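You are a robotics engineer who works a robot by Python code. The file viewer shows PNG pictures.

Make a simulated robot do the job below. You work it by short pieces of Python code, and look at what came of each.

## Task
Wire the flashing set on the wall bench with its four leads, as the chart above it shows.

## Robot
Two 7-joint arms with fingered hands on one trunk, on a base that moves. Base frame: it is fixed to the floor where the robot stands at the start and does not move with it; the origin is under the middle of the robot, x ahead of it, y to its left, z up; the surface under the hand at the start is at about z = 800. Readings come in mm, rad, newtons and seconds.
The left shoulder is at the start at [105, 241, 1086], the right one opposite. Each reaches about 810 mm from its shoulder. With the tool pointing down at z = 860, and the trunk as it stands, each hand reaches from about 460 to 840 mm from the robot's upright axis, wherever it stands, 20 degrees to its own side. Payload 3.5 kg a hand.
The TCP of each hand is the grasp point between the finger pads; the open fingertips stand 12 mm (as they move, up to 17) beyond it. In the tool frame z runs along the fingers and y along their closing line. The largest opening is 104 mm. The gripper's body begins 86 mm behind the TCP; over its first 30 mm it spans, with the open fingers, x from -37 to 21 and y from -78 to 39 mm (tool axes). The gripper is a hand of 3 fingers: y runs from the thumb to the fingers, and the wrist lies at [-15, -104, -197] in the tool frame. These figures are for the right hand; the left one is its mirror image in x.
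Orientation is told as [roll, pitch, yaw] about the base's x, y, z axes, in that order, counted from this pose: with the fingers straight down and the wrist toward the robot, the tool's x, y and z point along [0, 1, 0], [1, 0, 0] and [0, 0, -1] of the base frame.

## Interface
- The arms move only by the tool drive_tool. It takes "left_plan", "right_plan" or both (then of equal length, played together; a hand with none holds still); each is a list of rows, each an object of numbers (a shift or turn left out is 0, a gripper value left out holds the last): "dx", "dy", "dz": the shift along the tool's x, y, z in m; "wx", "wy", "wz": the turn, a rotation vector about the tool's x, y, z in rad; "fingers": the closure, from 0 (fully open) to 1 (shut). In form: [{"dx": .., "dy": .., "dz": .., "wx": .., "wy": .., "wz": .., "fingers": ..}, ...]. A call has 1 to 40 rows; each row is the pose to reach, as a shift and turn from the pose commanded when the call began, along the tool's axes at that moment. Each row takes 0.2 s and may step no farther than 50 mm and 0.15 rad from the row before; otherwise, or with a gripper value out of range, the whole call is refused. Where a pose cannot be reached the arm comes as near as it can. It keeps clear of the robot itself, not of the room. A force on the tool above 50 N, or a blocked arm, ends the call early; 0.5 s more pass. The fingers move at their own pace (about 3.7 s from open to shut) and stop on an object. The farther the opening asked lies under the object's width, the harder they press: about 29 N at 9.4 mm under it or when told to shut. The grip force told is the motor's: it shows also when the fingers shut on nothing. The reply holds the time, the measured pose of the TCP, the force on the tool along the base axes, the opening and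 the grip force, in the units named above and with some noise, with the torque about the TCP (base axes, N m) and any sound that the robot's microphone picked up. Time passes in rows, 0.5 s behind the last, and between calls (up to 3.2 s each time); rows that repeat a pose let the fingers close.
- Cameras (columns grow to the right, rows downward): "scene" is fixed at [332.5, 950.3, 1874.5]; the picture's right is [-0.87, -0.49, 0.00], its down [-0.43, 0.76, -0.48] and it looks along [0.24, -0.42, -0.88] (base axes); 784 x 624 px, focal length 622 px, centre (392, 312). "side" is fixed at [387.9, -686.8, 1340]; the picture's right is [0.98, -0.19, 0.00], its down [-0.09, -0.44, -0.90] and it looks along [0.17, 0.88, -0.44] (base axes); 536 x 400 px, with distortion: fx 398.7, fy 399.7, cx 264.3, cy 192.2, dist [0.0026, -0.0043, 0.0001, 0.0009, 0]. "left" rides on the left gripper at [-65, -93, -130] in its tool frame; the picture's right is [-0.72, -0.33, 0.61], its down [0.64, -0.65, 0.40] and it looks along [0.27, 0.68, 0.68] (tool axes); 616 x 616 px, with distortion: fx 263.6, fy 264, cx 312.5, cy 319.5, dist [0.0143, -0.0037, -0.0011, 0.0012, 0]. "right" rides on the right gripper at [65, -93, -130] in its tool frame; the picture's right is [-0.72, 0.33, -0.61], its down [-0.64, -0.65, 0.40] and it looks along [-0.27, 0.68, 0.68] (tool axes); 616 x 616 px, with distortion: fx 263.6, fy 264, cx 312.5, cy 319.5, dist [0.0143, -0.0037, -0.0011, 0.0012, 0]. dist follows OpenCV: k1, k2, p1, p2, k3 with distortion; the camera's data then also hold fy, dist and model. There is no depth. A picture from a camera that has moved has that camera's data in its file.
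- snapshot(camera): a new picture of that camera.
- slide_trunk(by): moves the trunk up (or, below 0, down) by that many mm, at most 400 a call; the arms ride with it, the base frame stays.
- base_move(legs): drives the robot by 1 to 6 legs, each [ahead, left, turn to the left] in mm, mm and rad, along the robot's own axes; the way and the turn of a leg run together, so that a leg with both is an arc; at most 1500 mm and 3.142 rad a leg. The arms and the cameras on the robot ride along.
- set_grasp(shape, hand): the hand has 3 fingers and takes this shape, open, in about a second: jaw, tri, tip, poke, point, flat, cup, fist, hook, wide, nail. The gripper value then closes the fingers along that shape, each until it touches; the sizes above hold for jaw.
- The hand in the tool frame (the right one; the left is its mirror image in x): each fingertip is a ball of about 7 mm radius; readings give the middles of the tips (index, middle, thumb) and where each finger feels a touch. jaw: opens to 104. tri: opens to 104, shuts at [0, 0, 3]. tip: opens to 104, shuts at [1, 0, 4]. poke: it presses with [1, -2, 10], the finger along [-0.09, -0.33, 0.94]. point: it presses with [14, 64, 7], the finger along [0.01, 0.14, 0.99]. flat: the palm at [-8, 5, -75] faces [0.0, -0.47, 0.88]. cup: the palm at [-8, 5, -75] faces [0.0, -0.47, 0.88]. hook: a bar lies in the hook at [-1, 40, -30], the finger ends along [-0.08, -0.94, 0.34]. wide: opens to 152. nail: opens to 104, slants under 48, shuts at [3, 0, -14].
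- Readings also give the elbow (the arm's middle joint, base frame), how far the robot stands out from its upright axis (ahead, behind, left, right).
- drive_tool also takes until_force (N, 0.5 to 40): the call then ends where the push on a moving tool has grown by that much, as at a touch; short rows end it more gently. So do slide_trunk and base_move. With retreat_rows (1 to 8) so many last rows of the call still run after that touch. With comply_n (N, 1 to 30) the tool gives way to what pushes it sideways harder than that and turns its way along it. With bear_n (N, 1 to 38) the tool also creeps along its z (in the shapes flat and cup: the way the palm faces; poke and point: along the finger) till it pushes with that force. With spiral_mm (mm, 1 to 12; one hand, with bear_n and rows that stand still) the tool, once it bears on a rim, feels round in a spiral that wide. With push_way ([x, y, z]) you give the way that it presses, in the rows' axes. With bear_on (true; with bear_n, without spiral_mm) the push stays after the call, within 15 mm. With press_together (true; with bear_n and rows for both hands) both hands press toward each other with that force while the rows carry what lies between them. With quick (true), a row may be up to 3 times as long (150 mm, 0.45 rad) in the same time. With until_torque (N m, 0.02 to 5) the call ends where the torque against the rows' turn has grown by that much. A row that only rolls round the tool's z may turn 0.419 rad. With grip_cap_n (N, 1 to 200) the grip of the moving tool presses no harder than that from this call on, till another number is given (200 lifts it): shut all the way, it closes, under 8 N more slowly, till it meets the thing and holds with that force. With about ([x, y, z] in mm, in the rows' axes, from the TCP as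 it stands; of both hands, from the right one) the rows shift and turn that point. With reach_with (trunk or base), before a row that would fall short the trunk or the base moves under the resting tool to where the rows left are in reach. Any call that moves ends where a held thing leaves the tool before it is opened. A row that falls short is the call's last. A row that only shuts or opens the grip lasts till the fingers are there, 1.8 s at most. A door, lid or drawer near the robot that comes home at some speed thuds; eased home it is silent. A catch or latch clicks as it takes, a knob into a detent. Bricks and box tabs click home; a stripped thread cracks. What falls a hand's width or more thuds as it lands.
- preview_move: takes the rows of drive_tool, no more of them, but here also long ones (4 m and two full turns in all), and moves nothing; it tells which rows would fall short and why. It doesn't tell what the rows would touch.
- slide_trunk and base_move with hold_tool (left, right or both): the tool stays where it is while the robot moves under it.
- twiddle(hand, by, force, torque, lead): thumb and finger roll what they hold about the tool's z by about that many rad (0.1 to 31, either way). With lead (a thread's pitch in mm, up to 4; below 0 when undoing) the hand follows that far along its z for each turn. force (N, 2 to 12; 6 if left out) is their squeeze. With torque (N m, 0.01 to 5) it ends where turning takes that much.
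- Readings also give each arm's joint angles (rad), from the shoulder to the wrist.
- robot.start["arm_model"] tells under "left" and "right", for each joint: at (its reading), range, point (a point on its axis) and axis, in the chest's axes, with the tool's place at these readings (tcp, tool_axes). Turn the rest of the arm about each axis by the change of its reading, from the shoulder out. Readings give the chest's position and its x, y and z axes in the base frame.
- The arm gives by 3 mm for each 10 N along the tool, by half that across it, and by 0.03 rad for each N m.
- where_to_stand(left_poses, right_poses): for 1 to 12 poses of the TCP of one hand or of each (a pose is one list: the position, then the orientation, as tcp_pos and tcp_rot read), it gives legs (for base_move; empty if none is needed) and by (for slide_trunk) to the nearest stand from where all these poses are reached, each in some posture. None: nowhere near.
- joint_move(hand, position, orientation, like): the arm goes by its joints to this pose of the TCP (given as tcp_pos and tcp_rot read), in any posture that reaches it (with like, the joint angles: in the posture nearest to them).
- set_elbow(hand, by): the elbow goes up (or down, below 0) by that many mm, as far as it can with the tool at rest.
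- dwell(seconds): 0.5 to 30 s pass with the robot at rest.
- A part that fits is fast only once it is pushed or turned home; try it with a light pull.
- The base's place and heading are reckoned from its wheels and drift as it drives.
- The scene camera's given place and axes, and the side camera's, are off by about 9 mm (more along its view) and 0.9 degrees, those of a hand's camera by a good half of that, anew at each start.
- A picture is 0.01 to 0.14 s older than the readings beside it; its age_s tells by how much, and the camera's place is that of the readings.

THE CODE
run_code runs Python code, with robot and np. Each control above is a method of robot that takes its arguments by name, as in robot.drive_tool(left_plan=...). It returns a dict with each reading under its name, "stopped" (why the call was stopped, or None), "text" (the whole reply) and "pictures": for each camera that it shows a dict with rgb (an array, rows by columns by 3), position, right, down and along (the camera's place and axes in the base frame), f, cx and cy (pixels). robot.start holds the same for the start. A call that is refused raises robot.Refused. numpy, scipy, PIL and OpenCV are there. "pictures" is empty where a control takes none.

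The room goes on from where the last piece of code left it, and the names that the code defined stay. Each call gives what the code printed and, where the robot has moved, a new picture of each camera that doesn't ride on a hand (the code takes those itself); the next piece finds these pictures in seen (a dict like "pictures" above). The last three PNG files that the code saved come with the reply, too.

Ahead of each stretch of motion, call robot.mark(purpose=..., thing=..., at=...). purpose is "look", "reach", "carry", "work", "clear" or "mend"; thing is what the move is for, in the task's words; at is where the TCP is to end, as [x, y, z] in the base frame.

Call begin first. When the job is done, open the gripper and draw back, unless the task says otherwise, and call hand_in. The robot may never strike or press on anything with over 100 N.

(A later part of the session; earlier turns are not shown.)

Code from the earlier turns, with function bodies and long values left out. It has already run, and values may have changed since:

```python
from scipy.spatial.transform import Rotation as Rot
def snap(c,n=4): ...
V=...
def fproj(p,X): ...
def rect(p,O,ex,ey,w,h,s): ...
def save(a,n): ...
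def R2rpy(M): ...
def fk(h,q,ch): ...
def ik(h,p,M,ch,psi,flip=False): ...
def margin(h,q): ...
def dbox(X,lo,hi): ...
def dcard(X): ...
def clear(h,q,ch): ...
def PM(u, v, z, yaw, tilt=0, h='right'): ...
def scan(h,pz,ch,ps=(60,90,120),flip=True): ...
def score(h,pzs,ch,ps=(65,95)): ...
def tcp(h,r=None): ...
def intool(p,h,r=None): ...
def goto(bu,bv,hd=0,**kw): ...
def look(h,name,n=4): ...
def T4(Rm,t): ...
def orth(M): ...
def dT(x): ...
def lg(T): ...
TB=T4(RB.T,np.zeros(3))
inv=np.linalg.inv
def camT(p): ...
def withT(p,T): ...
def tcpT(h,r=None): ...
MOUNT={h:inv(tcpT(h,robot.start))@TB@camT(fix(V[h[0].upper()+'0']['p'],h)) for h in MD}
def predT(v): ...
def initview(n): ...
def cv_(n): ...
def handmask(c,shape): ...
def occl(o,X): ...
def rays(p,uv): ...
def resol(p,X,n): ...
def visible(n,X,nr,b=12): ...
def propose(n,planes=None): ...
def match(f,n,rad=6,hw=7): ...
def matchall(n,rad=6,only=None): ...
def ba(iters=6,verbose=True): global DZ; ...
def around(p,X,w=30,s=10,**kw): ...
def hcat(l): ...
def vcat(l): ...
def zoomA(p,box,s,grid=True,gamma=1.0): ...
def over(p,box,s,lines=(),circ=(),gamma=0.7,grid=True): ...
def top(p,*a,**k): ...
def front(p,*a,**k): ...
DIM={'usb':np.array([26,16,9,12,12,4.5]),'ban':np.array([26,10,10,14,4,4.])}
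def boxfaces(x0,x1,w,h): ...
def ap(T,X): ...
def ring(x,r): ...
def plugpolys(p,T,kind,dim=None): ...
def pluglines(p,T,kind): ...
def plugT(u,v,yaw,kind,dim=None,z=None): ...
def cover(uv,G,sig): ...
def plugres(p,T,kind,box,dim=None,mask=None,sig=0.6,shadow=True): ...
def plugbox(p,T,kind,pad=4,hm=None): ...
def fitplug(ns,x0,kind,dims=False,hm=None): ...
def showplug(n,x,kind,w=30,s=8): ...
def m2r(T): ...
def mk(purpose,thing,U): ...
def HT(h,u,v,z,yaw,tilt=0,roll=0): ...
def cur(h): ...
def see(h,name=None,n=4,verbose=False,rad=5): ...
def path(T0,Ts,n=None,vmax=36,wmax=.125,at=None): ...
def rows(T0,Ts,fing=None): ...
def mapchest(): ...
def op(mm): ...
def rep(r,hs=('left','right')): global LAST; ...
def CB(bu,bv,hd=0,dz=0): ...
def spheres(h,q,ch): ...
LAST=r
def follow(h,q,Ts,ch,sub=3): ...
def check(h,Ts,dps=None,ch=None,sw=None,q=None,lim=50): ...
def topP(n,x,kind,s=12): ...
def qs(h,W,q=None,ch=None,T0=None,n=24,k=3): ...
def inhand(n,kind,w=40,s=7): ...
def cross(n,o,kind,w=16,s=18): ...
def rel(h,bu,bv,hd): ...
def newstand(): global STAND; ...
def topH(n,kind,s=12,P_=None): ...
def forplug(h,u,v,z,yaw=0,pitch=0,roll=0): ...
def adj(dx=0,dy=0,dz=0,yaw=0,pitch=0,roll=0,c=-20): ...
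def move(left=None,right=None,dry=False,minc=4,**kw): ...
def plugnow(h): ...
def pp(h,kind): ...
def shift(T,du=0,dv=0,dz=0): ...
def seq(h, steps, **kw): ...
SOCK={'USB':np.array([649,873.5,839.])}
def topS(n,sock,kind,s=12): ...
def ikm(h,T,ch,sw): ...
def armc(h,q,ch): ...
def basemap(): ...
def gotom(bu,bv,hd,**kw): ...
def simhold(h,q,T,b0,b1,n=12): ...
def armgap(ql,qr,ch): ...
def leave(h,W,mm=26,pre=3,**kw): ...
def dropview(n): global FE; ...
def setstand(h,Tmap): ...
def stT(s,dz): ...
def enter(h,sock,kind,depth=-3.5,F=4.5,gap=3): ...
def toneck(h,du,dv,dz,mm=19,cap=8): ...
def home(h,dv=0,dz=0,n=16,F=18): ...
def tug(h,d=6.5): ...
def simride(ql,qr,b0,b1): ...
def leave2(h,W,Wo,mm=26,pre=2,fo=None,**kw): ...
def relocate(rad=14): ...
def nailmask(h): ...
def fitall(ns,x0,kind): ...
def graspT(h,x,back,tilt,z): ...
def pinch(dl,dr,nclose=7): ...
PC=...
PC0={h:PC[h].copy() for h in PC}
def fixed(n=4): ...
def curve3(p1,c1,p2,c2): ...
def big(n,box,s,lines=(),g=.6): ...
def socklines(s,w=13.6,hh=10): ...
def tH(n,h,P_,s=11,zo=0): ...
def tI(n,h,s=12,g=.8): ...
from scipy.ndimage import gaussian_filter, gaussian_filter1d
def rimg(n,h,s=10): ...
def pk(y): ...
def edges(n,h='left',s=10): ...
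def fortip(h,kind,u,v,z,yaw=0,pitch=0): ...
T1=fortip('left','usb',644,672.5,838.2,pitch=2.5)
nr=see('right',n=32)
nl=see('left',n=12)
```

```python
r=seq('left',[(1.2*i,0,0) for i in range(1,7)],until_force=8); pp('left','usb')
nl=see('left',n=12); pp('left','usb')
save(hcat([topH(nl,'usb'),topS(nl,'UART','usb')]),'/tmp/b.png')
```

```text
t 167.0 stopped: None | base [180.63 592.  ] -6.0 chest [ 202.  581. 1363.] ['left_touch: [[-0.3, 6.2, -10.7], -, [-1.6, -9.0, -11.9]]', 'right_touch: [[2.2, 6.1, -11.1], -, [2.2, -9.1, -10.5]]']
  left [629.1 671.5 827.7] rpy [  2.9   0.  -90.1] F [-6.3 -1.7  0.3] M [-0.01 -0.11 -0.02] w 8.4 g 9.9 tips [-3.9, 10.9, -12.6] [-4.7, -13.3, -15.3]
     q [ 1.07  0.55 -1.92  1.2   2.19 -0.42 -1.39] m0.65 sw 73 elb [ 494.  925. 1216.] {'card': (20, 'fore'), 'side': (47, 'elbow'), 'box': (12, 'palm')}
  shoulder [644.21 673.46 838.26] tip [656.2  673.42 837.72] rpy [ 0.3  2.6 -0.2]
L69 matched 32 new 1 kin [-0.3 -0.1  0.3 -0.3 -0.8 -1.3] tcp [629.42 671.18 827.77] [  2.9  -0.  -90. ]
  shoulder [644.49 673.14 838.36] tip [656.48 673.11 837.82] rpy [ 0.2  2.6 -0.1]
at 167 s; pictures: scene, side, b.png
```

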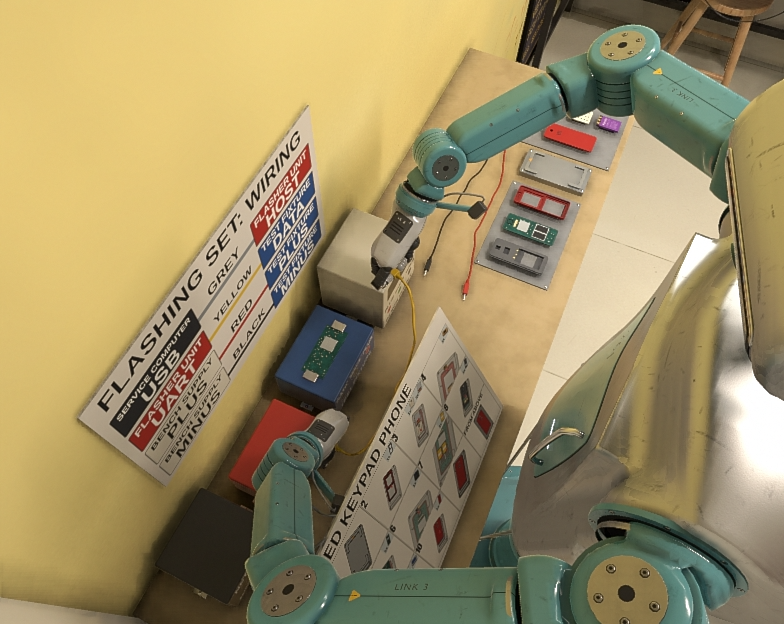

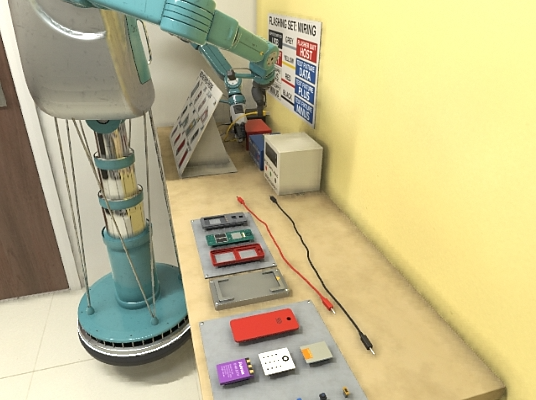

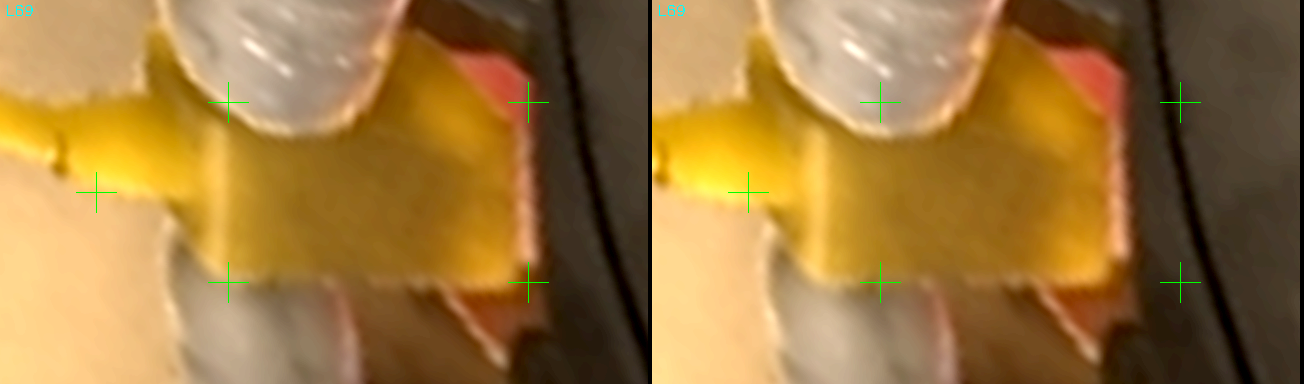

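```python
r=toneck('left',-20,-1.5,-2)
nl=see('left',n=8)
save(hcat([topS(nl,'UART','usb'),big(nl,(255,325,355,415),5)]),'/tmp/b.png')
```

```text
t 169.4 stopped: None | base [180.63 592.  ] -6.0 chest [ 203.  582. 1362.] ['left_touch: [[-3.3, -0.1, -13.2], -, [-1.8, -5.4, -14.3]]', 'right_touch: [[2.3, 6.2, -10.6], -, [1.3, -9.2, -11.3]]']
  left [613.2 670.6 826.4] rpy [  3.1   0.1 -89.9] F [ 0.9 -0.3  0.5] M [ 0.04 -0.02  0.02] w 2.3 g 7.7 tips [-3.7, 5.9, -12.8] [-2.6, -12.0, -15.2]
     q [ 1.09  0.58 -1.97  1.28  2.14 -0.35 -1.32] m0.60 sw 71 elb [ 494.  932. 1220.] {'card': (12, 'fore'), 'side': (39, 'elbow'), 'box': (21, 'palm')}
L70 matched 43 new 1 kin [-0.1 -0.2  0.9 -0.3 -0.6 -2.1] tcp [613.43 669.91 825.93] [  3.1   0.  -89.8]
at 169 s; pictures: scene, side, b.png
```

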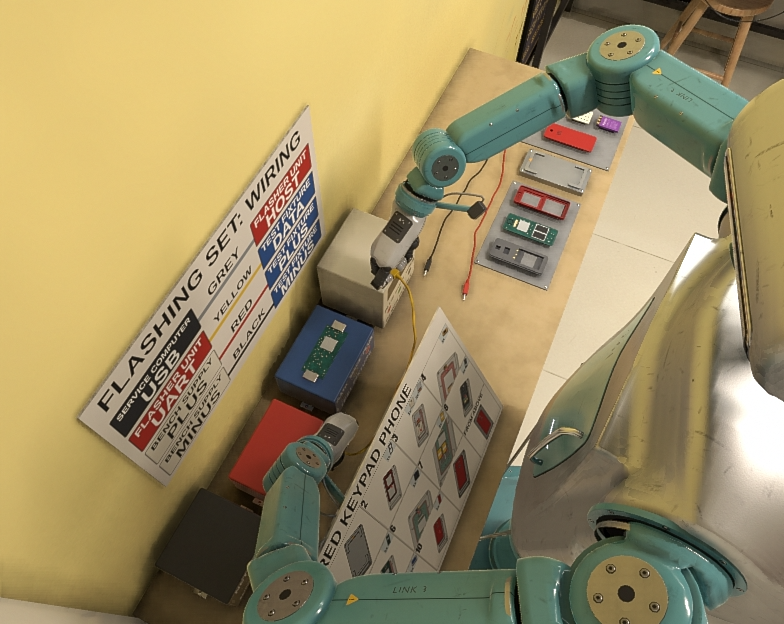

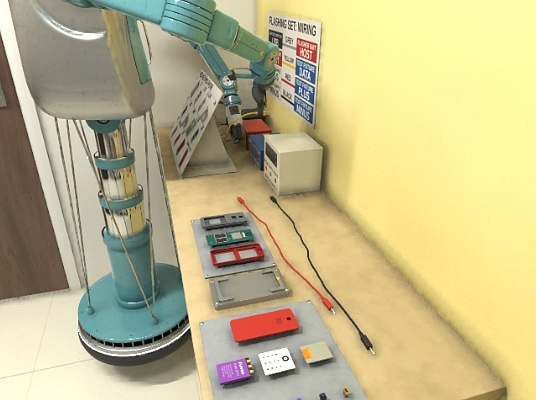

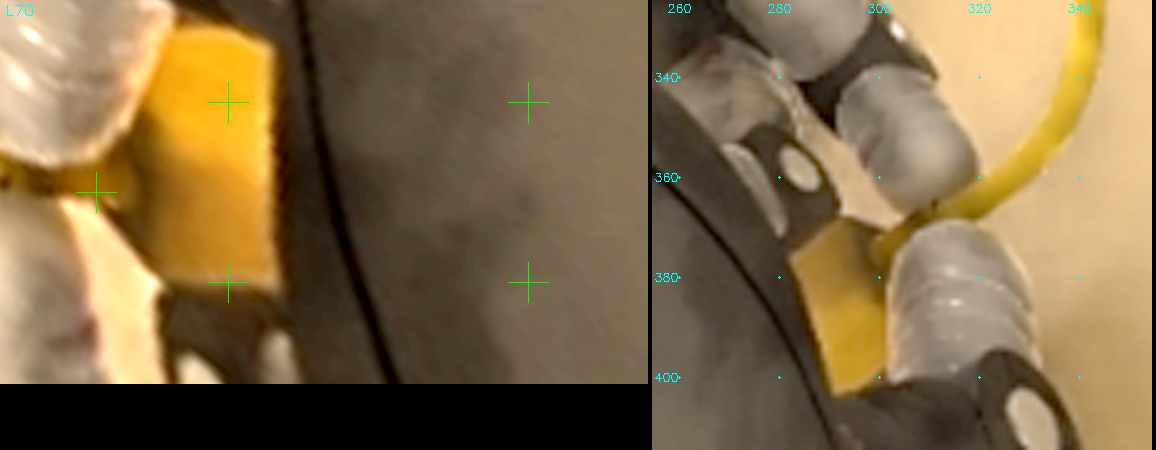

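```python
ok=home('left',-0.3,0); print('snap',ok)
nl=see('left',n=8); a=topS(nl,'UART','usb')
if ok:
    r=tug('left'); nl=see('left',n=8)
save(hcat([a,topS(nl,'UART','usb')]),'/tmp/b.png')
```

```text
t 173.6 stopped: stopped in row 17 (left hand): the force on the tool changed by as much as was asked; the commanded pose now lies on the row's line, as far along as the tool got | base [180.83 591.98] -6.0 chest [ 202.  581. 1362.] ['left_touch: [[-3.3, 0.5, -15.1], -, [-3.3, -6.7, -14.8]]', 'right_touch: [[2.4, 5.7, -11.2], -, [1.6, -9.2, -10.5]]', 'heard: snap', "stopped in row 17 (left hand): the force on the tool changed by as much as was asked; the commanded pose now lies on the row's line, as far along as the tool got"]
  left [622.7 669.8 824.6] rpy [  2.9   0.1 -90.2] F [-4.8  1.6 -0.6] M [-0.01 -0.11  0.02] w 0.9 g 8.4 tips [-4.1, 5.2, -13.9] [-4.3, -11.8, -14.8]
     q [ 1.06  0.56 -1.91  1.21  2.15 -0.41 -1.36] m0.66 sw 73 elb [ 491.  926. 1213.] {'card': (14, 'fore'), 'side': (45, 'elbow'), 'box': (13, 'palm')}
snap True
L71 matched 39 new 0 kin [-0.2 -0.2  0.6  1.5  0.3 -1.5] tcp [622.66 668.96 824.38] [  2.8   0.  -90.2]
t 174.6 stopped: None | base [180.63 592.  ] -6.0 chest [ 203.  580. 1361.] ['left_mean force: [2.07, 1.08, -0.17]', 'left_touch: [[-3.4, 1.8, -14.3], -, [-1.4, -5.8, -14.3]]', 'right_mean force: [0.07, 0.58, -0.1]', 'right_touch: [[1.9, 6.5, -10.1], -, [0.8, -8.7, -11.7]]']
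  left [621.1 669.8 825.5] rpy [  3.4   0.2 -89.5] F [2.9 0.7 0.3] M [0.01 0.03 0.01] w 0.5 g 8.0 tips [-4.1, 4.4, -13.9] [-3.5, -10.5, -15.4]
     q [ 1.08  0.57 -1.94  1.25  2.12 -0.37 -1.31] m0.62 sw 72 elb [ 493.  929. 1216.] {'card': (13, 'fore'), 'side': (42, 'elbow'), 'box': (15, 'palm')}
L72 matched 39 new 0 kin [-0.3 -0.5 -0.7  0.1  0.1  0.4] tcp [620.68 669.86 826.28] [  3.4   0.2 -89.5]
at 175 s; pictures: scene, side, b.png
```

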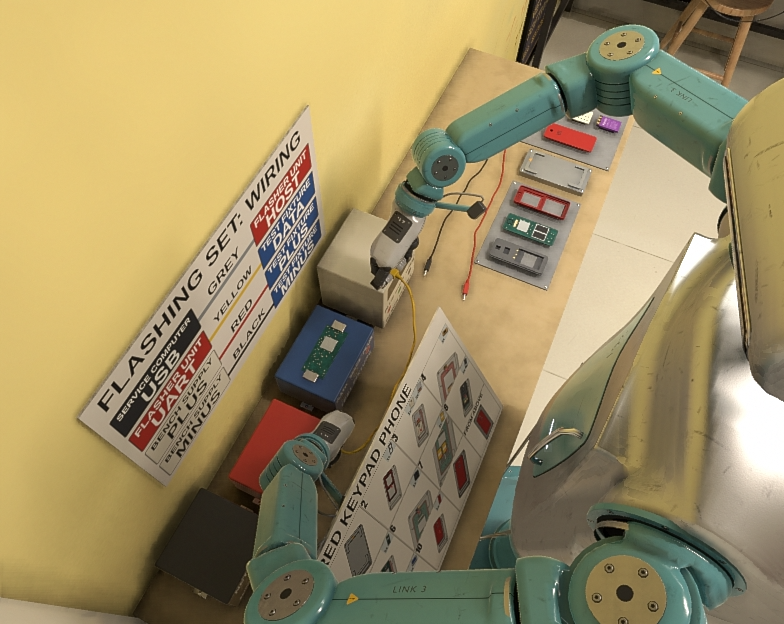

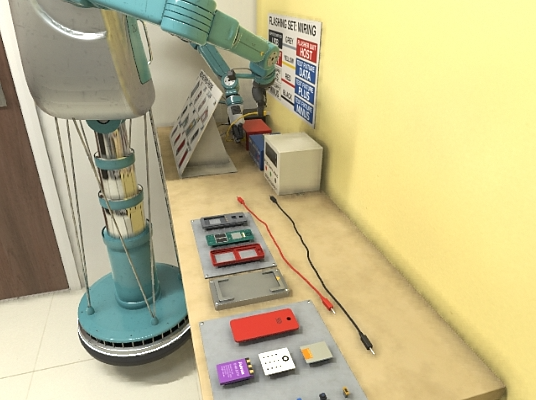

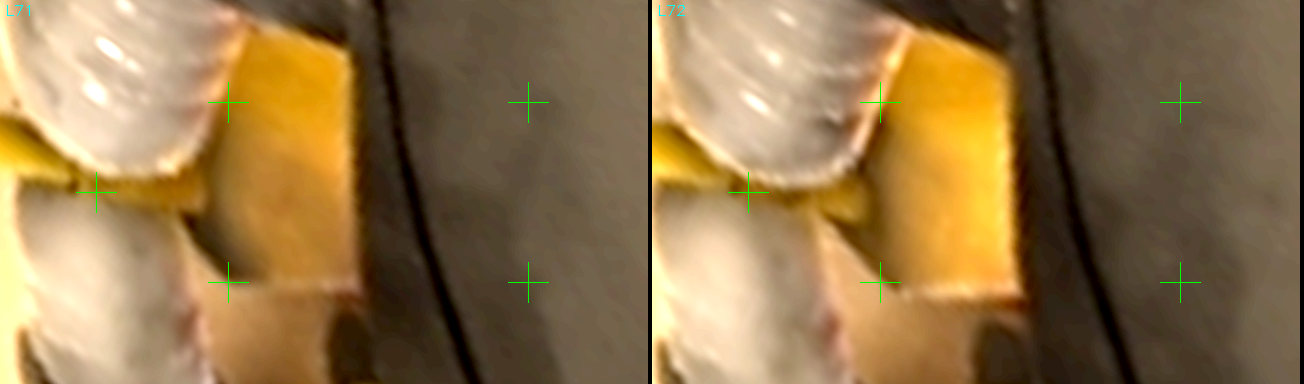

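```python
SOCK['DATA']=np.array([649.9,582.5,838.3])
PC['right']=PC0['right']@adj(-0.7,-0.7,-0.5,yaw=2.5,pitch=1.5)
TF=forplug('right',630,582.5,838.3); print(TF[:3,3],np.degrees(R2rpy(TF[:3,:3])))
WL=[HT('left',621,670,850,-90,-3),HT('left',623,672,888,-90,-10),HT('left',655,680,945,-90,-8),HT('left',664,690,985,-90,0)]
ql=check('left',path(cur('left'),WL))
WR=[HT('right',655,520,975,84,-3),HT('right',650,572,940,87,-8),HT('right',619,583,888,87,-10),HT('right',610,584,850,87,-4),TF]
b0=basemap(); print(b0)
for b1 in [tuple(b0),(188,585,0),(188,575,5),(188,560,10),(188,540,15),(188,600,0)]:
    print(b1); ch=CB(*b1)
    q1=simhold('left',ql,WL[-1],b0,b1); q2=simhold('right',LAST['right_joint angles'],cur('right'),b0,b1)
    q3=check('right',path(cur('right'),WR+[shift(TF,22)]),q=q2,ch=ch); print('  gap',armgap(q1,q3,ch))
```

```text
[616.69 584.58 827.25] [-5.24 -0.15 88.77]
  check left sw 72 73 72 margin 0.61 err 0.0 {'card': (24, 'fore', 0), 'side': (1, 'elbow', 6), 'box': (20, 'thumb', 0), 'wall': (49, 'wrist', 4)} q_end [ 1.46  0.74 -1.95  1.5   2.13 -0.65 -1.09]
[188.02 583.07  -6.94]
(np.float64(188.02451038626734), np.float64(583.0691481953673), np.float64(-6.938082208799501))
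  hold left margin 0.62 err 0.0 {'side': (1, 'elbow', np.float64(0.1))} [ 1.46  0.74 -1.94  1.49  2.13 -0.66 -1.09] sw 73
  hold right margin 0.82 err 0.0 {} [ 1.36  0.69 -1.75  1.56  1.76 -0.67 -0.75] sw 83
  check right sw 84 95 100 margin 0.34 err 0.0 {'card': (3, 'fore', 10), 'box': (6, 'thumb', 12)} q_end [ 0.96 -0.06 -1.64  0.59  1.93 -0.67 -1.43]
  gap (91, 'fing', 'palm')
(188, 585, 0)
  hold left margin 0.63 err 0.0 {'side': (2, 'elbow', np.float64(0.1))} [ 1.43  0.55 -1.9   1.33  2.17 -0.74 -1.15] sw 76
  hold right margin 0.78 err 0.0 {} [ 1.37  0.88 -1.78  1.7   1.7  -0.61 -0.66] sw 80
  check right sw 81 91 93 margin 0.58 err 0.0 {'card': (13, 'fore', 10), 'box': (6, 'thumb', 12)} q_end [ 0.98  0.17 -1.7   0.89  1.86 -0.55 -1.21]
  gap (91, 'fing', 'palm')
(188, 575, 5)
  hold left margin 0.63 err 0.0 {'side': (3, 'elbow', np.float64(0.1))} [ 1.41  0.43 -1.86  1.2   2.2  -0.82 -1.23] sw 77
  hold right margin 0.71 err 0.0 {} [ 1.37  0.99 -1.82  1.8   1.61 -0.56 -0.55] sw 78
  check right sw 79 89 89 margin 0.68 err 0.0 {'card': (17, 'cam', 7), 'box': (6, 'thumb', 12)} q_end [ 1.    0.28 -1.75  1.02  1.8  -0.46 -1.06]
  gap (91, 'fing', 'palm')
(188, 560, 10)
  hold left margin 0.63 err 0.0 {'side': (4, 'elbow', np.float64(0.1))} [ 1.39  0.31 -1.83  1.05  2.22 -0.91 -1.32] sw 79
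  hold right margin 0.62 err 0.0 {} [ 1.38  1.09 -1.85  1.89  1.49 -0.53 -0.41] sw 77
  check right sw 77 87 84 margin 0.65 err 0.0 {'card': (17, 'cam', 7), 'box': (6, 'thumb', 12)} q_end [ 1.02  0.36 -1.81  1.12  1.73 -0.38 -0.9 ]
  gap (91, 'fing', 'palm')
(188, 540, 15)
  hold left margin 0.58 err 0.0 {'side': (6, 'elbow', np.float64(0.1))} [ 1.36  0.18 -1.8   0.86  2.25 -1.02 -1.44] sw 81
  hold right margin 0.54 err 0.0 {} [ 1.37  1.17 -1.86  1.97  1.35 -0.5  -0.23] sw 76
  check right sw 76 85 78 margin 0.59 err 0.0 {'card': (17, 'cam', 7), 'box': (6, 'thumb', 12)} q_end [ 1.07  0.41 -1.91  1.19  1.64 -0.28 -0.68]
  gap (91, 'fing', 'palm')
(188, 600, 0)
  hold left margin 0.63 err 0.0 {'side': (1, 'elbow', np.float64(0.1))} [ 1.43  0.51 -1.9   1.32  2.16 -0.72 -1.12] sw 76
  hold right margin 0.80 err 0.0 {} [ 1.36  0.92 -1.77  1.7   1.74 -0.62 -0.73] sw 80
  check right sw 81 90 92 margin 0.62 err 0.0 {'card': (13, 'fore', 10), 'box': (6, 'thumb', 12)} q_end [ 0.98  0.22 -1.7   0.93  1.87 -0.55 -1.23]
  gap (91, 'fing', 'palm')
at 175 s; pictures: none, as the robot has not moved
```

```python
WL=[HT('left',621,670,850,-90,-3),HT('left',624,668,888,-90,-10),HT('left',662,660,940,-90,-8)]
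ql=check('left',path(cur('left'),WL))
b1=(188,572,5); ch=CB(*b1); q1=simhold('left',ql,WL[-1],b0,b1); q2=np.array(LAST['right_joint angles'])
p,M_,_,_=fk('right',q2,ch); TR=TB@T4(M_,p); print(TR[:3,3],np.degrees(R2rpy(TR[:3,:3])),clear('right',q2,ch),armgap(q1,q2,ch))
WR=[HT('right',652,570,942,87,-8),HT('right',619,583,888,87,-10),HT('right',610,584,850,87,-4),TF]
WL2=[HT('left',664,705,960,-90,-3)]
q3=check('right',path(TR,WR),q=q2,ch=ch); q4=check('left',path(WL[-1],WL2),q=q1,ch=ch)
print([armgap(a[0],b[0],ch)[0] for a,b in zip(follow('left',q1,path(WL[-1],WL2,12),ch),follow('right',q2,path(TR,WR,12),ch))])
```

```text
check left sw 73 73 74 margin 0.61 err 0.0 {'card': (24, 'cam', 2), 'side': (42, 'elbow', 0), 'box': (19, 'thumb', 1), 'wall': (42, 'wrist', 4)} q_end [ 1.32  0.56 -1.88  1.21  2.26 -0.77 -1.18]
  hold left margin 0.57 err 0.0 {'card': (57, 'cam', np.float64(0.1)), 'wall': (43, 'wrist', np.float64(0.1)), 'side': (53, 'elbow', np.float64(0.1))} [ 1.28  0.21 -1.83  0.82  2.3  -0.98 -1.34] sw 80
[662.75 494.88 997.79] [-3.87  0.18 85.9 ] {'card': (79, 'cam'), 'wall': (83, 'wrist'), 'side': (484, 'fing'), 'sup': (79, 'thumb'), 'box': (123, 'thumb')} (76, 'fing', 'fing')
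  check right sw 83 89 85 margin 0.71 err 0.0 {'card': (18, 'cam', 5), 'box': (22, 'palm', 9)} q_end [ 1.03  0.31 -1.84  1.14  1.7  -0.38 -0.89]
  check left sw 78 77 77 margin 0.59 err 0.0 {'side': (45, 'elbow', 1)} q_end [ 1.34  0.4  -1.84  1.06  2.25 -0.9  -1.34]
[63, 44, 24, 6, 7, 15, 25, 45, 62, 74, 82, 86]
at 175 s; pictures: none, as the robot has not moved
```

```python
mk('clear','yellow lead plug in flasher UART',[660,660,945])
WL=[HT('left',621,670,850,-90,-3),HT('left',624,668,888,-90,-10),HT('left',660,660,945,-90,-7)]
r=leave('left',WL,mm=22,pre=3)
TLh=cur('left').copy()
mk('carry','yellow lead to fixture DATA',[617,584,827])
r=gotom(188,572,5,hold_tool='left')
setstand('left',TLh); relocate(); print(basemap())
nl=see('left'); nr=see('right'); print(basemap())
save(hcat([V[nl]['p']['rgb'],V[nr]['p']['rgb']]),'/tmp/a.png')
save(vcat([hcat([topH('R59','usb'),topH(nr,'usb')])]),'/tmp/b.png')
```

```text
t 177.3 stopped: None | base [180.63 592.  ] -6.0 chest [ 203.  580. 1362.] ['right_touch: [[2.7, 6.1, -10.0], -, [1.0, -8.1, -11.8]]']
  left [659.1 660.9 945.5] rpy [ -7.3  -0.2 -90.1] F [ 0.3 -0.1 -0.4] M [-0.   -0.03 -0.01] w 22.0 g 0.1 tips [-2.1, 17.7, -13.5] [-3.0, -19.7, -14.8]
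     q [ 1.33  0.58 -1.88  1.26  2.23 -0.76 -1.16] m0.63 sw 75 elb [ 521.  929. 1278.] {'card': (55, 'cam'), 'wall': (47, 'wrist'), 'side': (44, 'elbow')}
t 179.5 stopped: None | base [180.22 580.58] 5.6 chest [ 202.  573. 1361.] ['right_touch: [[1.7, 6.0, -11.2], -, [0.9, -9.5, -13.1]]']
  left [658.9 658.5 944.5] rpy [ -7.3  -0.1 -90.6] F [-0.1  0.4 -0.4] M [ 0.02 -0.   -0.03] w 22.0 g 0.1 tips [-2.1, 17.7, -13.5] [-3.0, -19.7, -14.8]
     q [ 1.29  0.25 -1.82  0.9   2.26 -0.96 -1.31] m0.60 sw 80 elb [ 479.  885. 1259.] {'card': (54, 'cam'), 'wall': (49, 'wrist')}
  right [664.  493.4 999.6] rpy [-3.9  0.1 85.8] F [ 0.2  0.3 -0.4] M [0.01 0.02 0.  ] w 9.3 g 9.9 tips [4.2, 10.9, -13.1] [3.8, -13.6, -14.9]
     q [ 1.36  0.7  -1.76  1.58  1.75 -0.66 -0.74] m0.81 sw 83 elb [ 496.  183. 1295.] {}
relocate 57 54 [ 3.66 -9.08 -7.82] [ 1.84 -8.76 -9.83]
[187.76 570.03   5.01]
L73 matched 12 new 2 kin [-0.2 -0.2 -0.3  0.6 -0.8  0.1] tcp [659.03 661.15 945.02] [ -7.3  -0.1 -90.2]
R74 matched 47 new 0 kin [ 0.1 -0.1 -0.7 -0.4 -0.7  0.2] tcp [664.64 495.06 999.99] [-3.9  0.2 86.1]
[187.95 571.02   4.97]
at 180 s; pictures: scene, side, a.png, b.png
```

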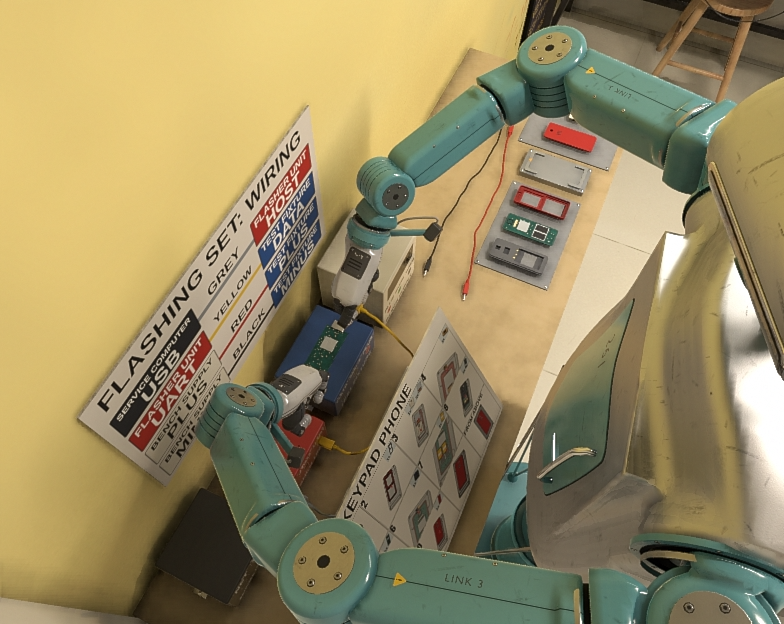

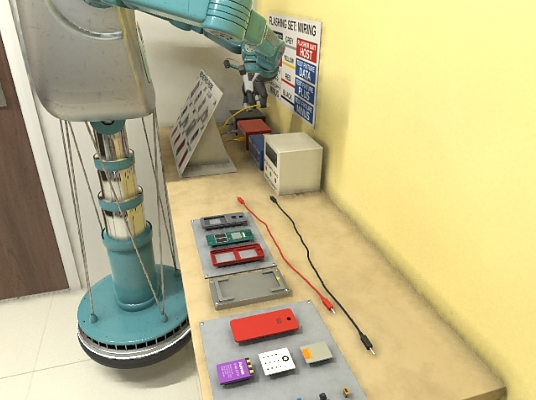

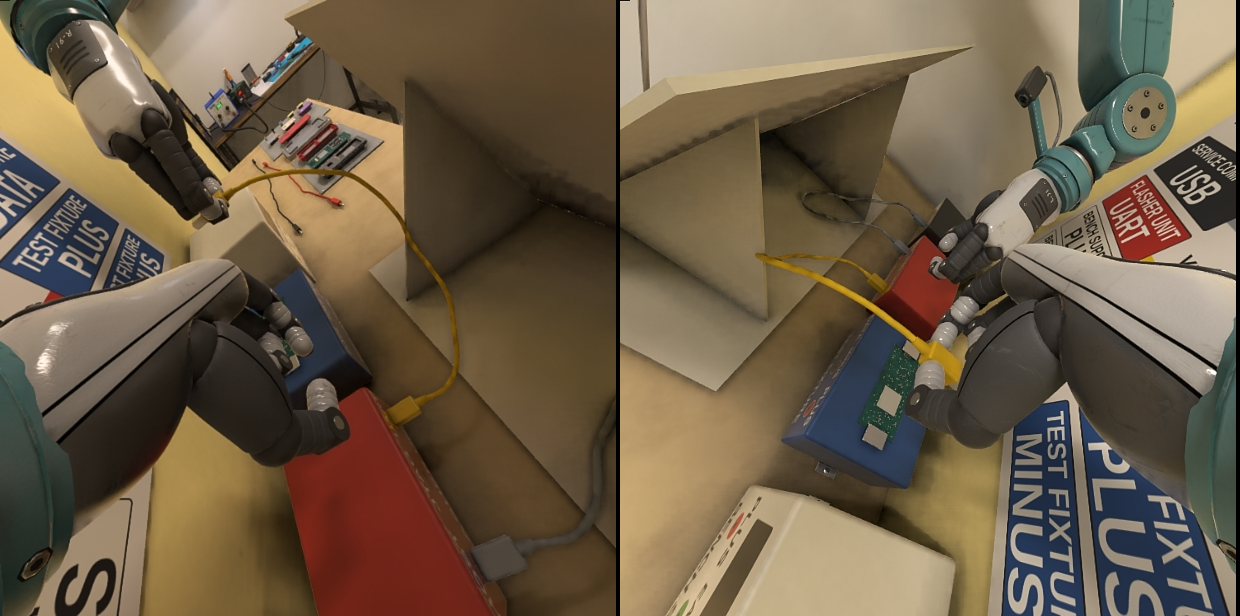

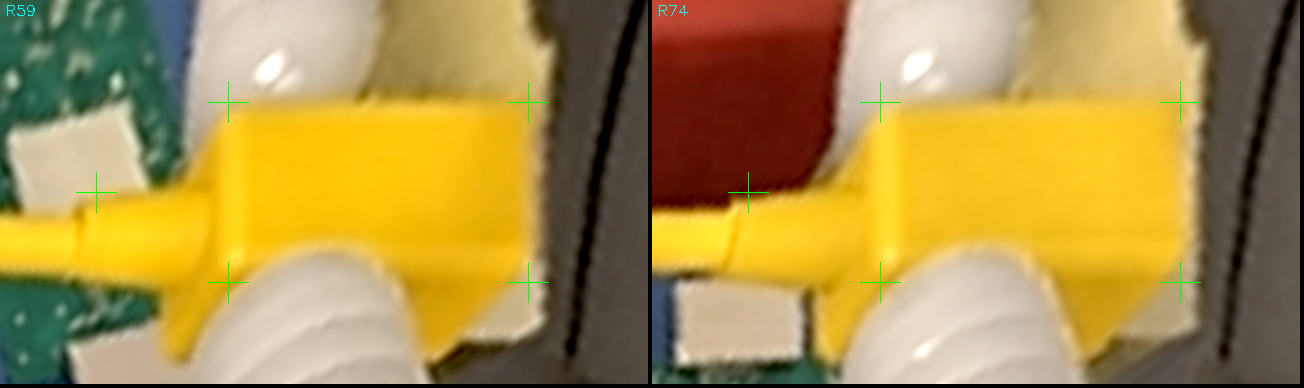

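```python
V[nl]['p']['rgb']=snap('left',24)['rgb']
def crossb(n,o,kind,w=22,s=14,g=.8,lines=True):
    h=V[o]['cam']; p=cv_(n); T=V[o]['T']@PC[h]; c=fproj(p,ap(T,[-6,0,0])).round().astype(int); return big(n,(c[0]-w,c[1]-w,c[0]+w,c[1]+w),s,list(pluglines(p,T,kind)) if lines else (),g)
save(hcat([crossb(nl,nr,'usb'),crossb(nl,nr,'usb',lines=False)]),'/tmp/b.png')
ch=mapchest()
WR=[HT('right',658,560,965,87,-6),HT('right',622,583,892,87,-10),HT('right',610,584,850,87,-4),TF]
WL2=[HT('left',660,712,955,-90,-5),HT('left',664,720,962,-90,-3)]
move(left=WL2,right=WR,dry=True)
print([armgap(a[0],b[0],ch)[0] for a,b in zip(follow('left',LAST['left_joint angles'],path(cur('left'),WL2,13),ch),follow('right',LAST['right_joint angles'],path(cur('right'),WR,13),ch))])
ims=[]
for n in V:
    p=cv_(n); d=SOCK['DATA']-p['position']
    if n[0] in 'LR' and np.linalg.norm(d)<380 and d[0]>60 and visible(n,SOCK['DATA']-[3,0,0],np.array([-1.,0,0])) is not None: print(n,d.round()); ims.append((np.linalg.norm(d)**2/d[0],n))
save(vcat([front(cv_(n),615,455,u=649.9,z1=870,z0=820,s=7,gamma=.55,st=10) for _,n in sorted(ims)[:3]]),'/tmp/a.png'); print(sorted(ims)[:3])
```

```text
check left sw 80 79 78 margin 0.60 err 0.0 {'wall': (49, 'wrist', 0), 'side': (36, 'elbow', 10)} q_end [ 1.33  0.43 -1.82  1.07  2.24 -0.92 -1.35]
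  check right sw 83 89 85 margin 0.72 err 0.0 {'card': (17, 'cam', 5), 'box': (22, 'palm', 10)} q_end [ 1.03  0.31 -1.85  1.15  1.69 -0.38 -0.87]
11 rows every row is in reach
[67, 55, 41, 28, 19, 25, 34, 46, 63, 76, 86, 92, 96]
R2 [ 176.  172. -226.]
L18 [  87.    3. -315.]
R23 [ 112.  134. -302.]
R25 [ 119.   77. -287.]
[(np.float64(632.5915420184502), 'R2'), (np.float64(862.6968026339844), 'R25'), (np.float64(1083.940159388607), 'R23')]
at 180 s; pictures: scene, side, b.png, a.png
```

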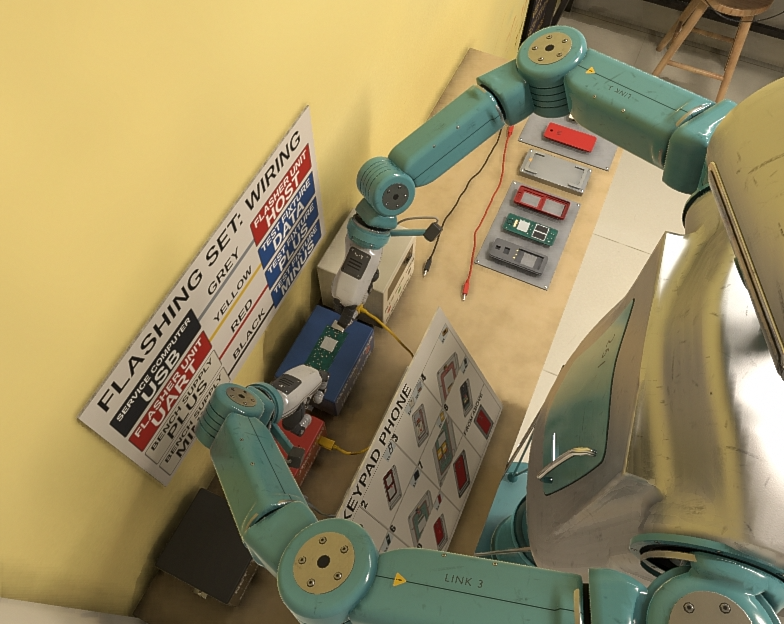

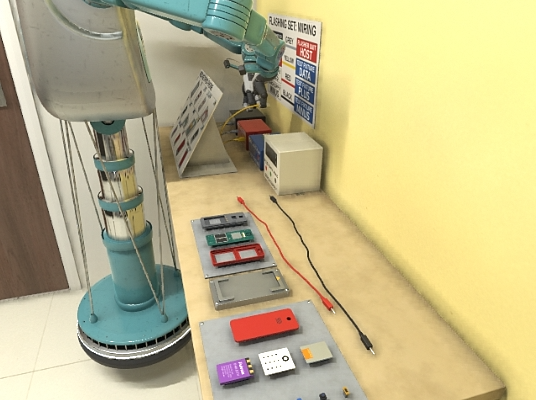

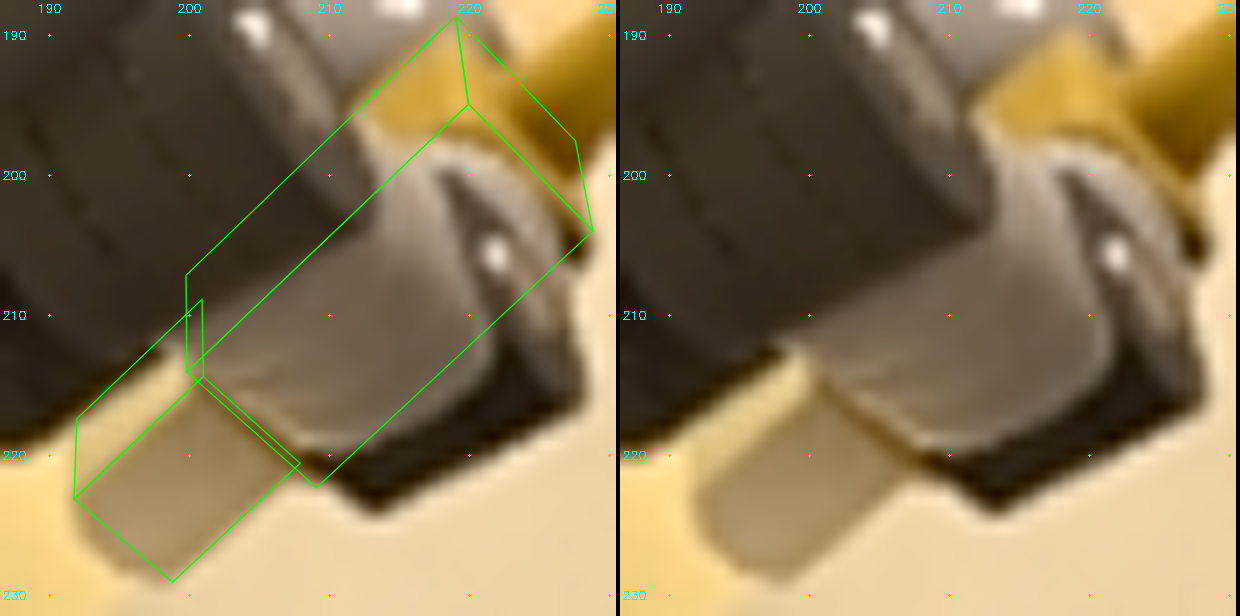

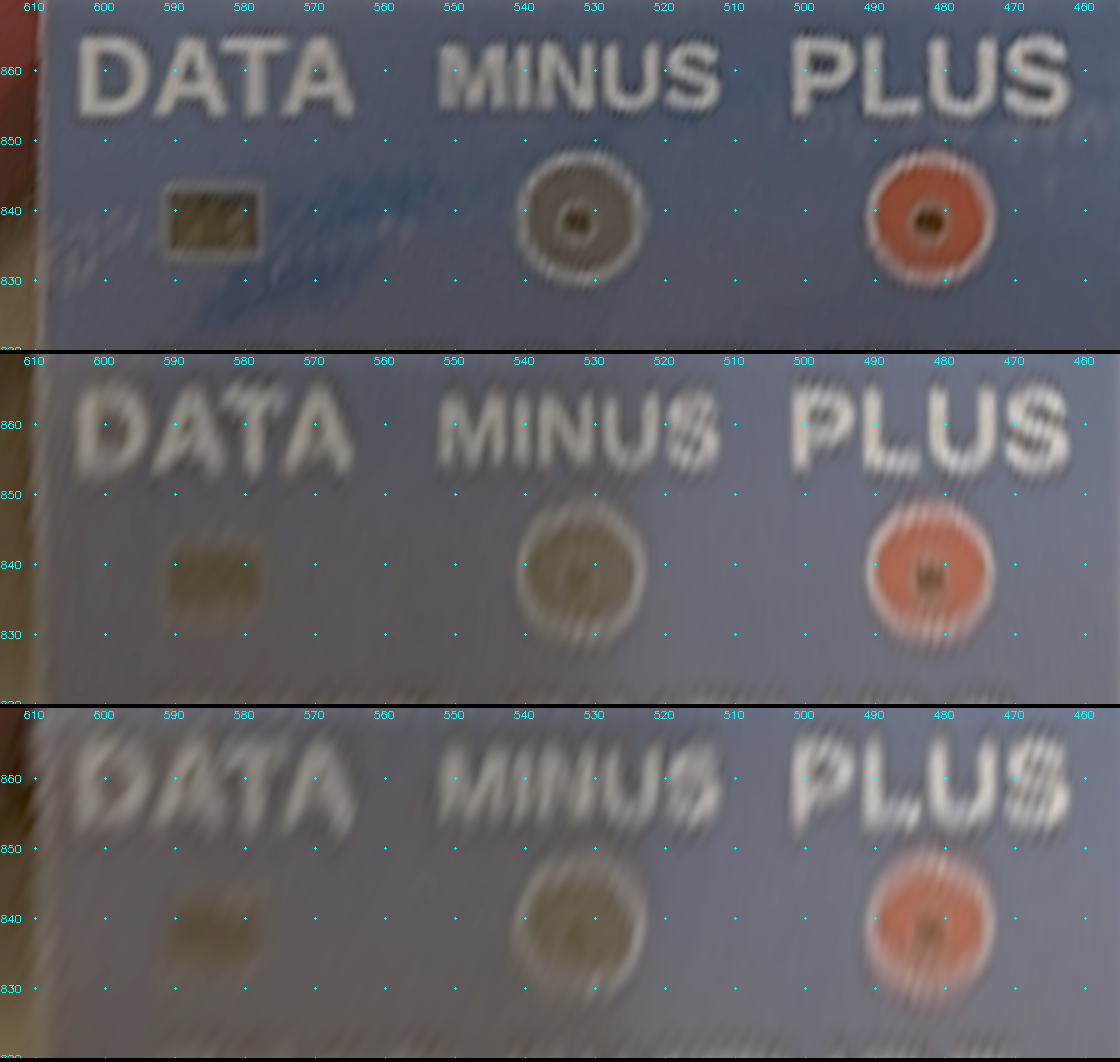

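```python
SOCK['DATA']=np.array([649.9,584.5,838.2]); SOCK['FMINUS']=np.array([649.9,532.5,838.2]); SOCK['FPLUS']=np.array([649.9,482.3,838.2])
PC['right']=PC0['right']@adj(-0.7,-0.7,-0.7,yaw=2.8,pitch=1.6)
TF=forplug('right',631.5,584.5,838.3)
WR=[HT('right',658,556,965,87,-6),HT('right',623,584,892,87,-10),HT('right',611,586,850,87,-4),TF]
WL2=[HT('left',660,710,955,-90,-5),HT('left',664,715,962,-90,-3)]
r=move(left=WL2,right=WR,n=14,hold=1)
nr=see('right',n=12); nl=see('left',n=24); pp('right','usb')
save(hcat([V[nl]['p']['rgb'],V[nr]['p']['rgb']]),'/tmp/a.png')
save(vcat([hcat([topH(nr,'usb'),crossb(nl,nr,'usb',w=18,s=11)]),front(cv_(nr),615,455,u=649.9,z1=870,z0=820,s=7,gamma=.55,st=10)]),'/tmp/b.png')
```

```text
t 182.8 stopped: None | base [180.23 580.68] 5.5 chest [ 203.  573. 1361.] ['right_touch: [[2.5, 5.7, -11.3], -, [1.5, -9.2, -10.7]]']
  left [664.5 714.6 962.6] rpy [ -3.   -0.  -90.1] F [-1.3 -0.2  0.4] M [-0.02  0.06  0.01] w 22.0 g 0.1 tips [-2.1, 17.7, -13.5] [-3.0, -19.7, -14.8]
     q [ 1.32  0.43 -1.79  1.06  2.21 -0.93 -1.34] m0.65 sw 80 elb [ 464.  938. 1273.] {'card': (55, 'cam'), 'wall': (58, 'wrist'), 'side': (38, 'elbow')}
  right [618.9 585.5 828.4] rpy [-5.4 -0.3 88.5] F [0.6 0.7 0.4] M [0.02 0.02 0.01] w 9.3 g 10.1 tips [4.2, 10.9, -13.1] [3.8, -13.6, -14.9]
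     q [ 1.03  0.31 -1.85  1.15  1.69 -0.37 -0.87] m0.71 sw 85 elb [ 493.  291. 1192.] {'card': (20, 'fore'), 'box': (21, 'palm')}
R75 matched 21 new 9 kin [ 0.1 -0.4 -0.2  0.7  0.1  0.7] tcp [618.4  586.02 828.7 ] [-5.3 -0.4 88.5]
L76 matched 17 new 5 kin [ 0.1  0.1  0.2  0.6  0.1 -0.2] tcp [664.39 714.54 962.33] [ -3.   -0.  -90.1]
  shoulder [631.61 583.92 839.6 ] tip [643.61 583.91 839.6 ] rpy [ 0.2  0.  -0. ]
at 183 s; pictures: scene, side, a.png, b.png
```

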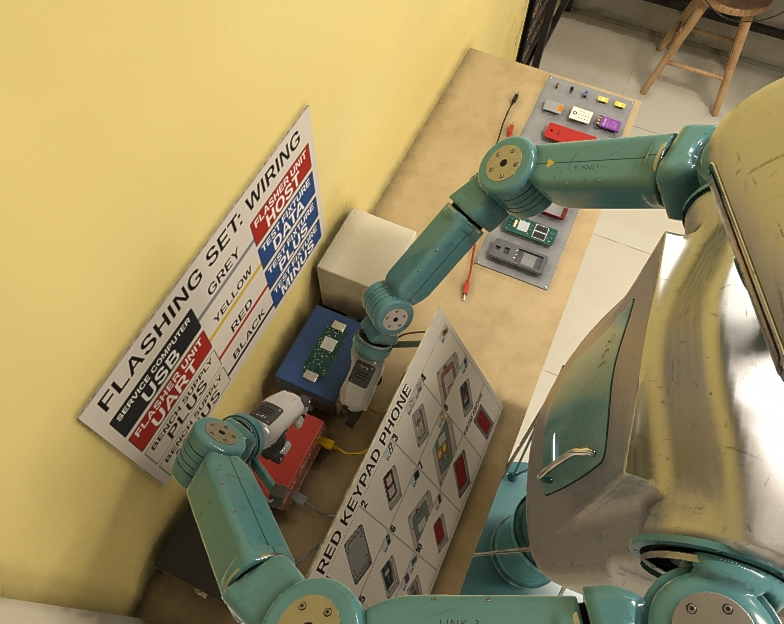

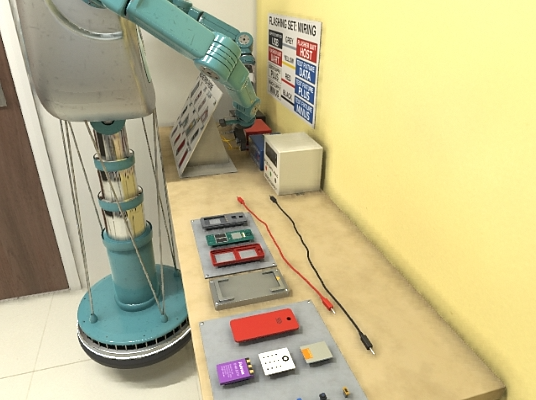

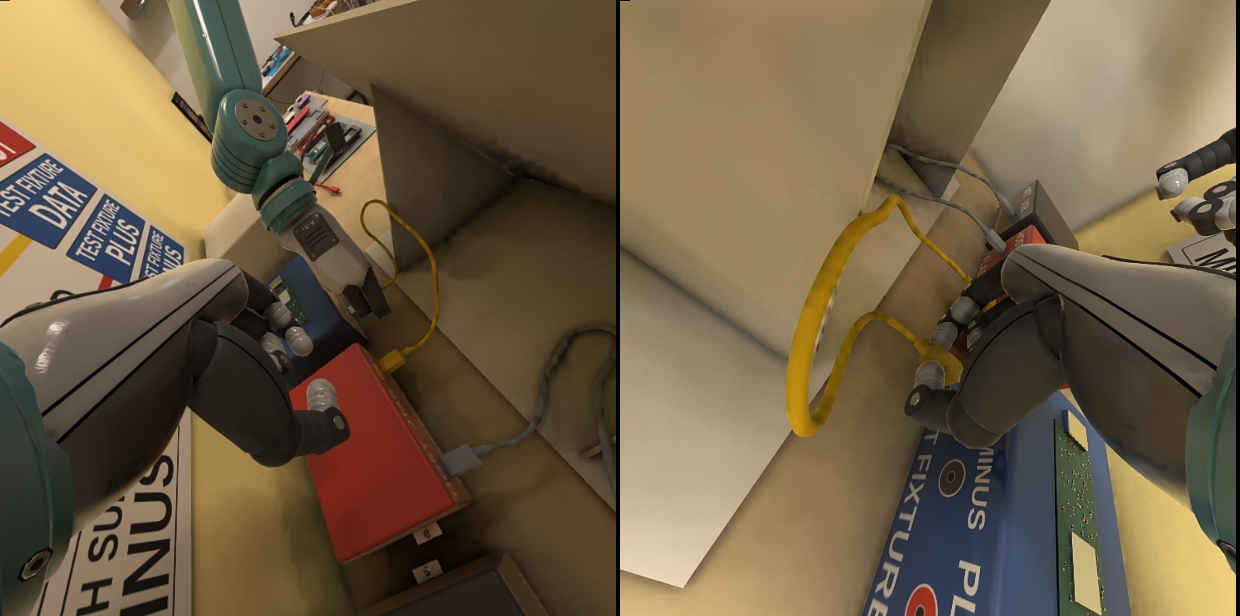

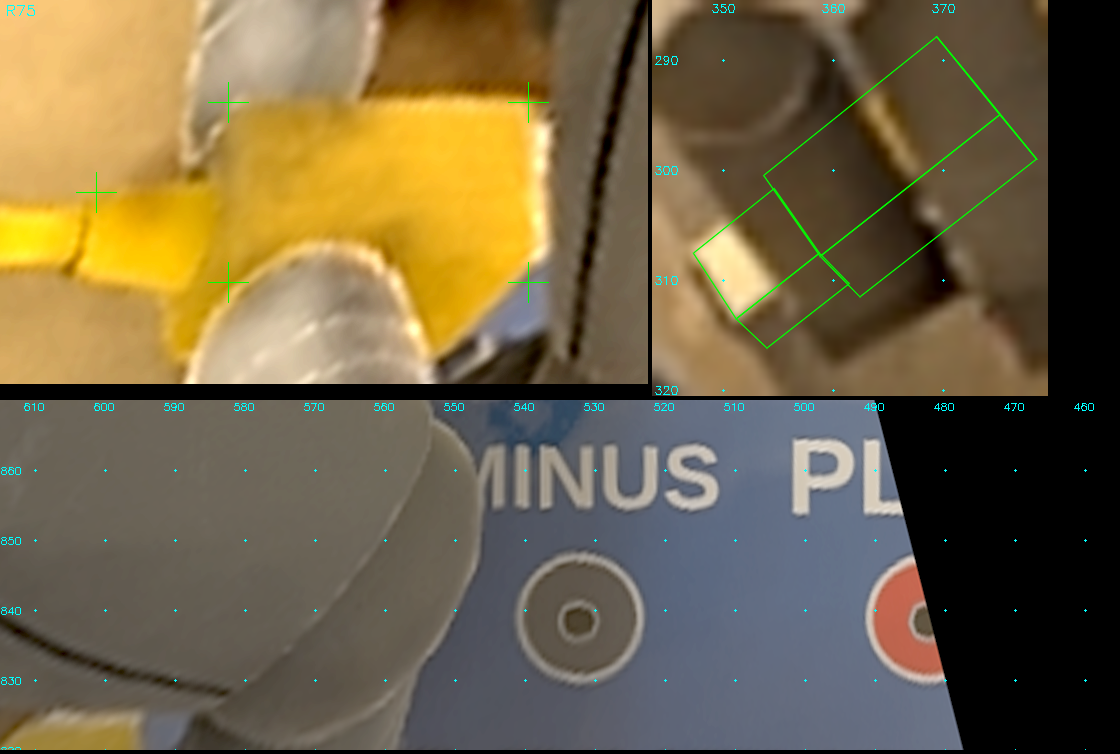

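```python
PC['right']=PC['right']@adj(0.2,0.15,0.1,yaw=0.7,pitch=-0.5); SOCK['DATA']=np.array([649.9,584.5,838.4]); pp('right','usb')
mk('work','yellow lead plug into fixture DATA',[637,586,827])
def tipnow(h,kind): return ap(plugnow(h),[DIM[kind][3],0,0])
def push(h,sock,kind,F=5,deep=9):
    d=SOCK[sock]-tipnow(h,kind); g=max(d[0]-2.6,0.6)
    return seq(h,[(g*.4,d[1]*.7,d[2]*.7),(g*.8,d[1],d[2])]+[(x,d[1],d[2]) for x in np.arange(g+.3,d[0]+deep,1.1)],until_force=F)
r=push('right','DATA','usb'); pp('right','usb')
nr=see('right',n=8); pp('right','usb'); nl=see('left',n=12)
save(hcat([topH(nr,'usb',10),topS(nr,'DATA','usb',10),crossb(nl,nr,'usb',w=18,s=9)]),'/tmp/b.png')
```

```text
shoulder [631.81 584.31 839.87] tip [643.81 584.45 839.98] rpy [ 0.2 -0.5  0.7]
t 185.6 stopped: stopped in row 12 (right hand): the force on the tool changed by as much as was asked; the commanded pose now lies on the row's line, as far along as the tool got | base [180.23 580.68] 5.5 chest [ 202.  573. 1361.] ['right_touch: [[2.3, 6.2, -9.8], -, [2.5, -8.5, -11.8]]', "stopped in row 12 (right hand): the force on the tool changed by as much as was asked; the commanded pose now lies on the row's line, as far along as the tool got"]
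  right [627.6 586.4 825.5] rpy [-5.4 -0.4 88.4] F [-1.7 -0.3  0.8] M [ 0.01 -0.03  0.  ] w 9.4 g 10.4 tips [4.2, 10.9, -13.1] [3.9, -14.6, -15.1]
     q [ 1.    0.29 -1.79  1.08  1.74 -0.41 -0.96] m0.69 sw 88 elb [ 489.  298. 1186.] {'card': (24, 'fore'), 'box': (13, 'palm')}
  shoulder [640.97 584.69 836.65] tip [652.97 584.82 836.76] rpy [ 0.3 -0.5  0.6]
R77 matched 24 new 1 kin [-0.  -0.4  0.   0.5  0.7  0.3] tcp [627.26 586.93 825.67] [-5.4 -0.5 88.4]
  shoulder [640.65 585.21 836.86] tip [652.65 585.34 836.97] rpy [ 0.3 -0.5  0.6]
L78 matched 22 new 0 kin [ 0.2  0.4  0.3 -0.2  0.2 -0.7] tcp [664.07 714.66 962.19] [ -3.1  -0.  -90.1]
at 186 s; pictures: scene, side, b.png
```

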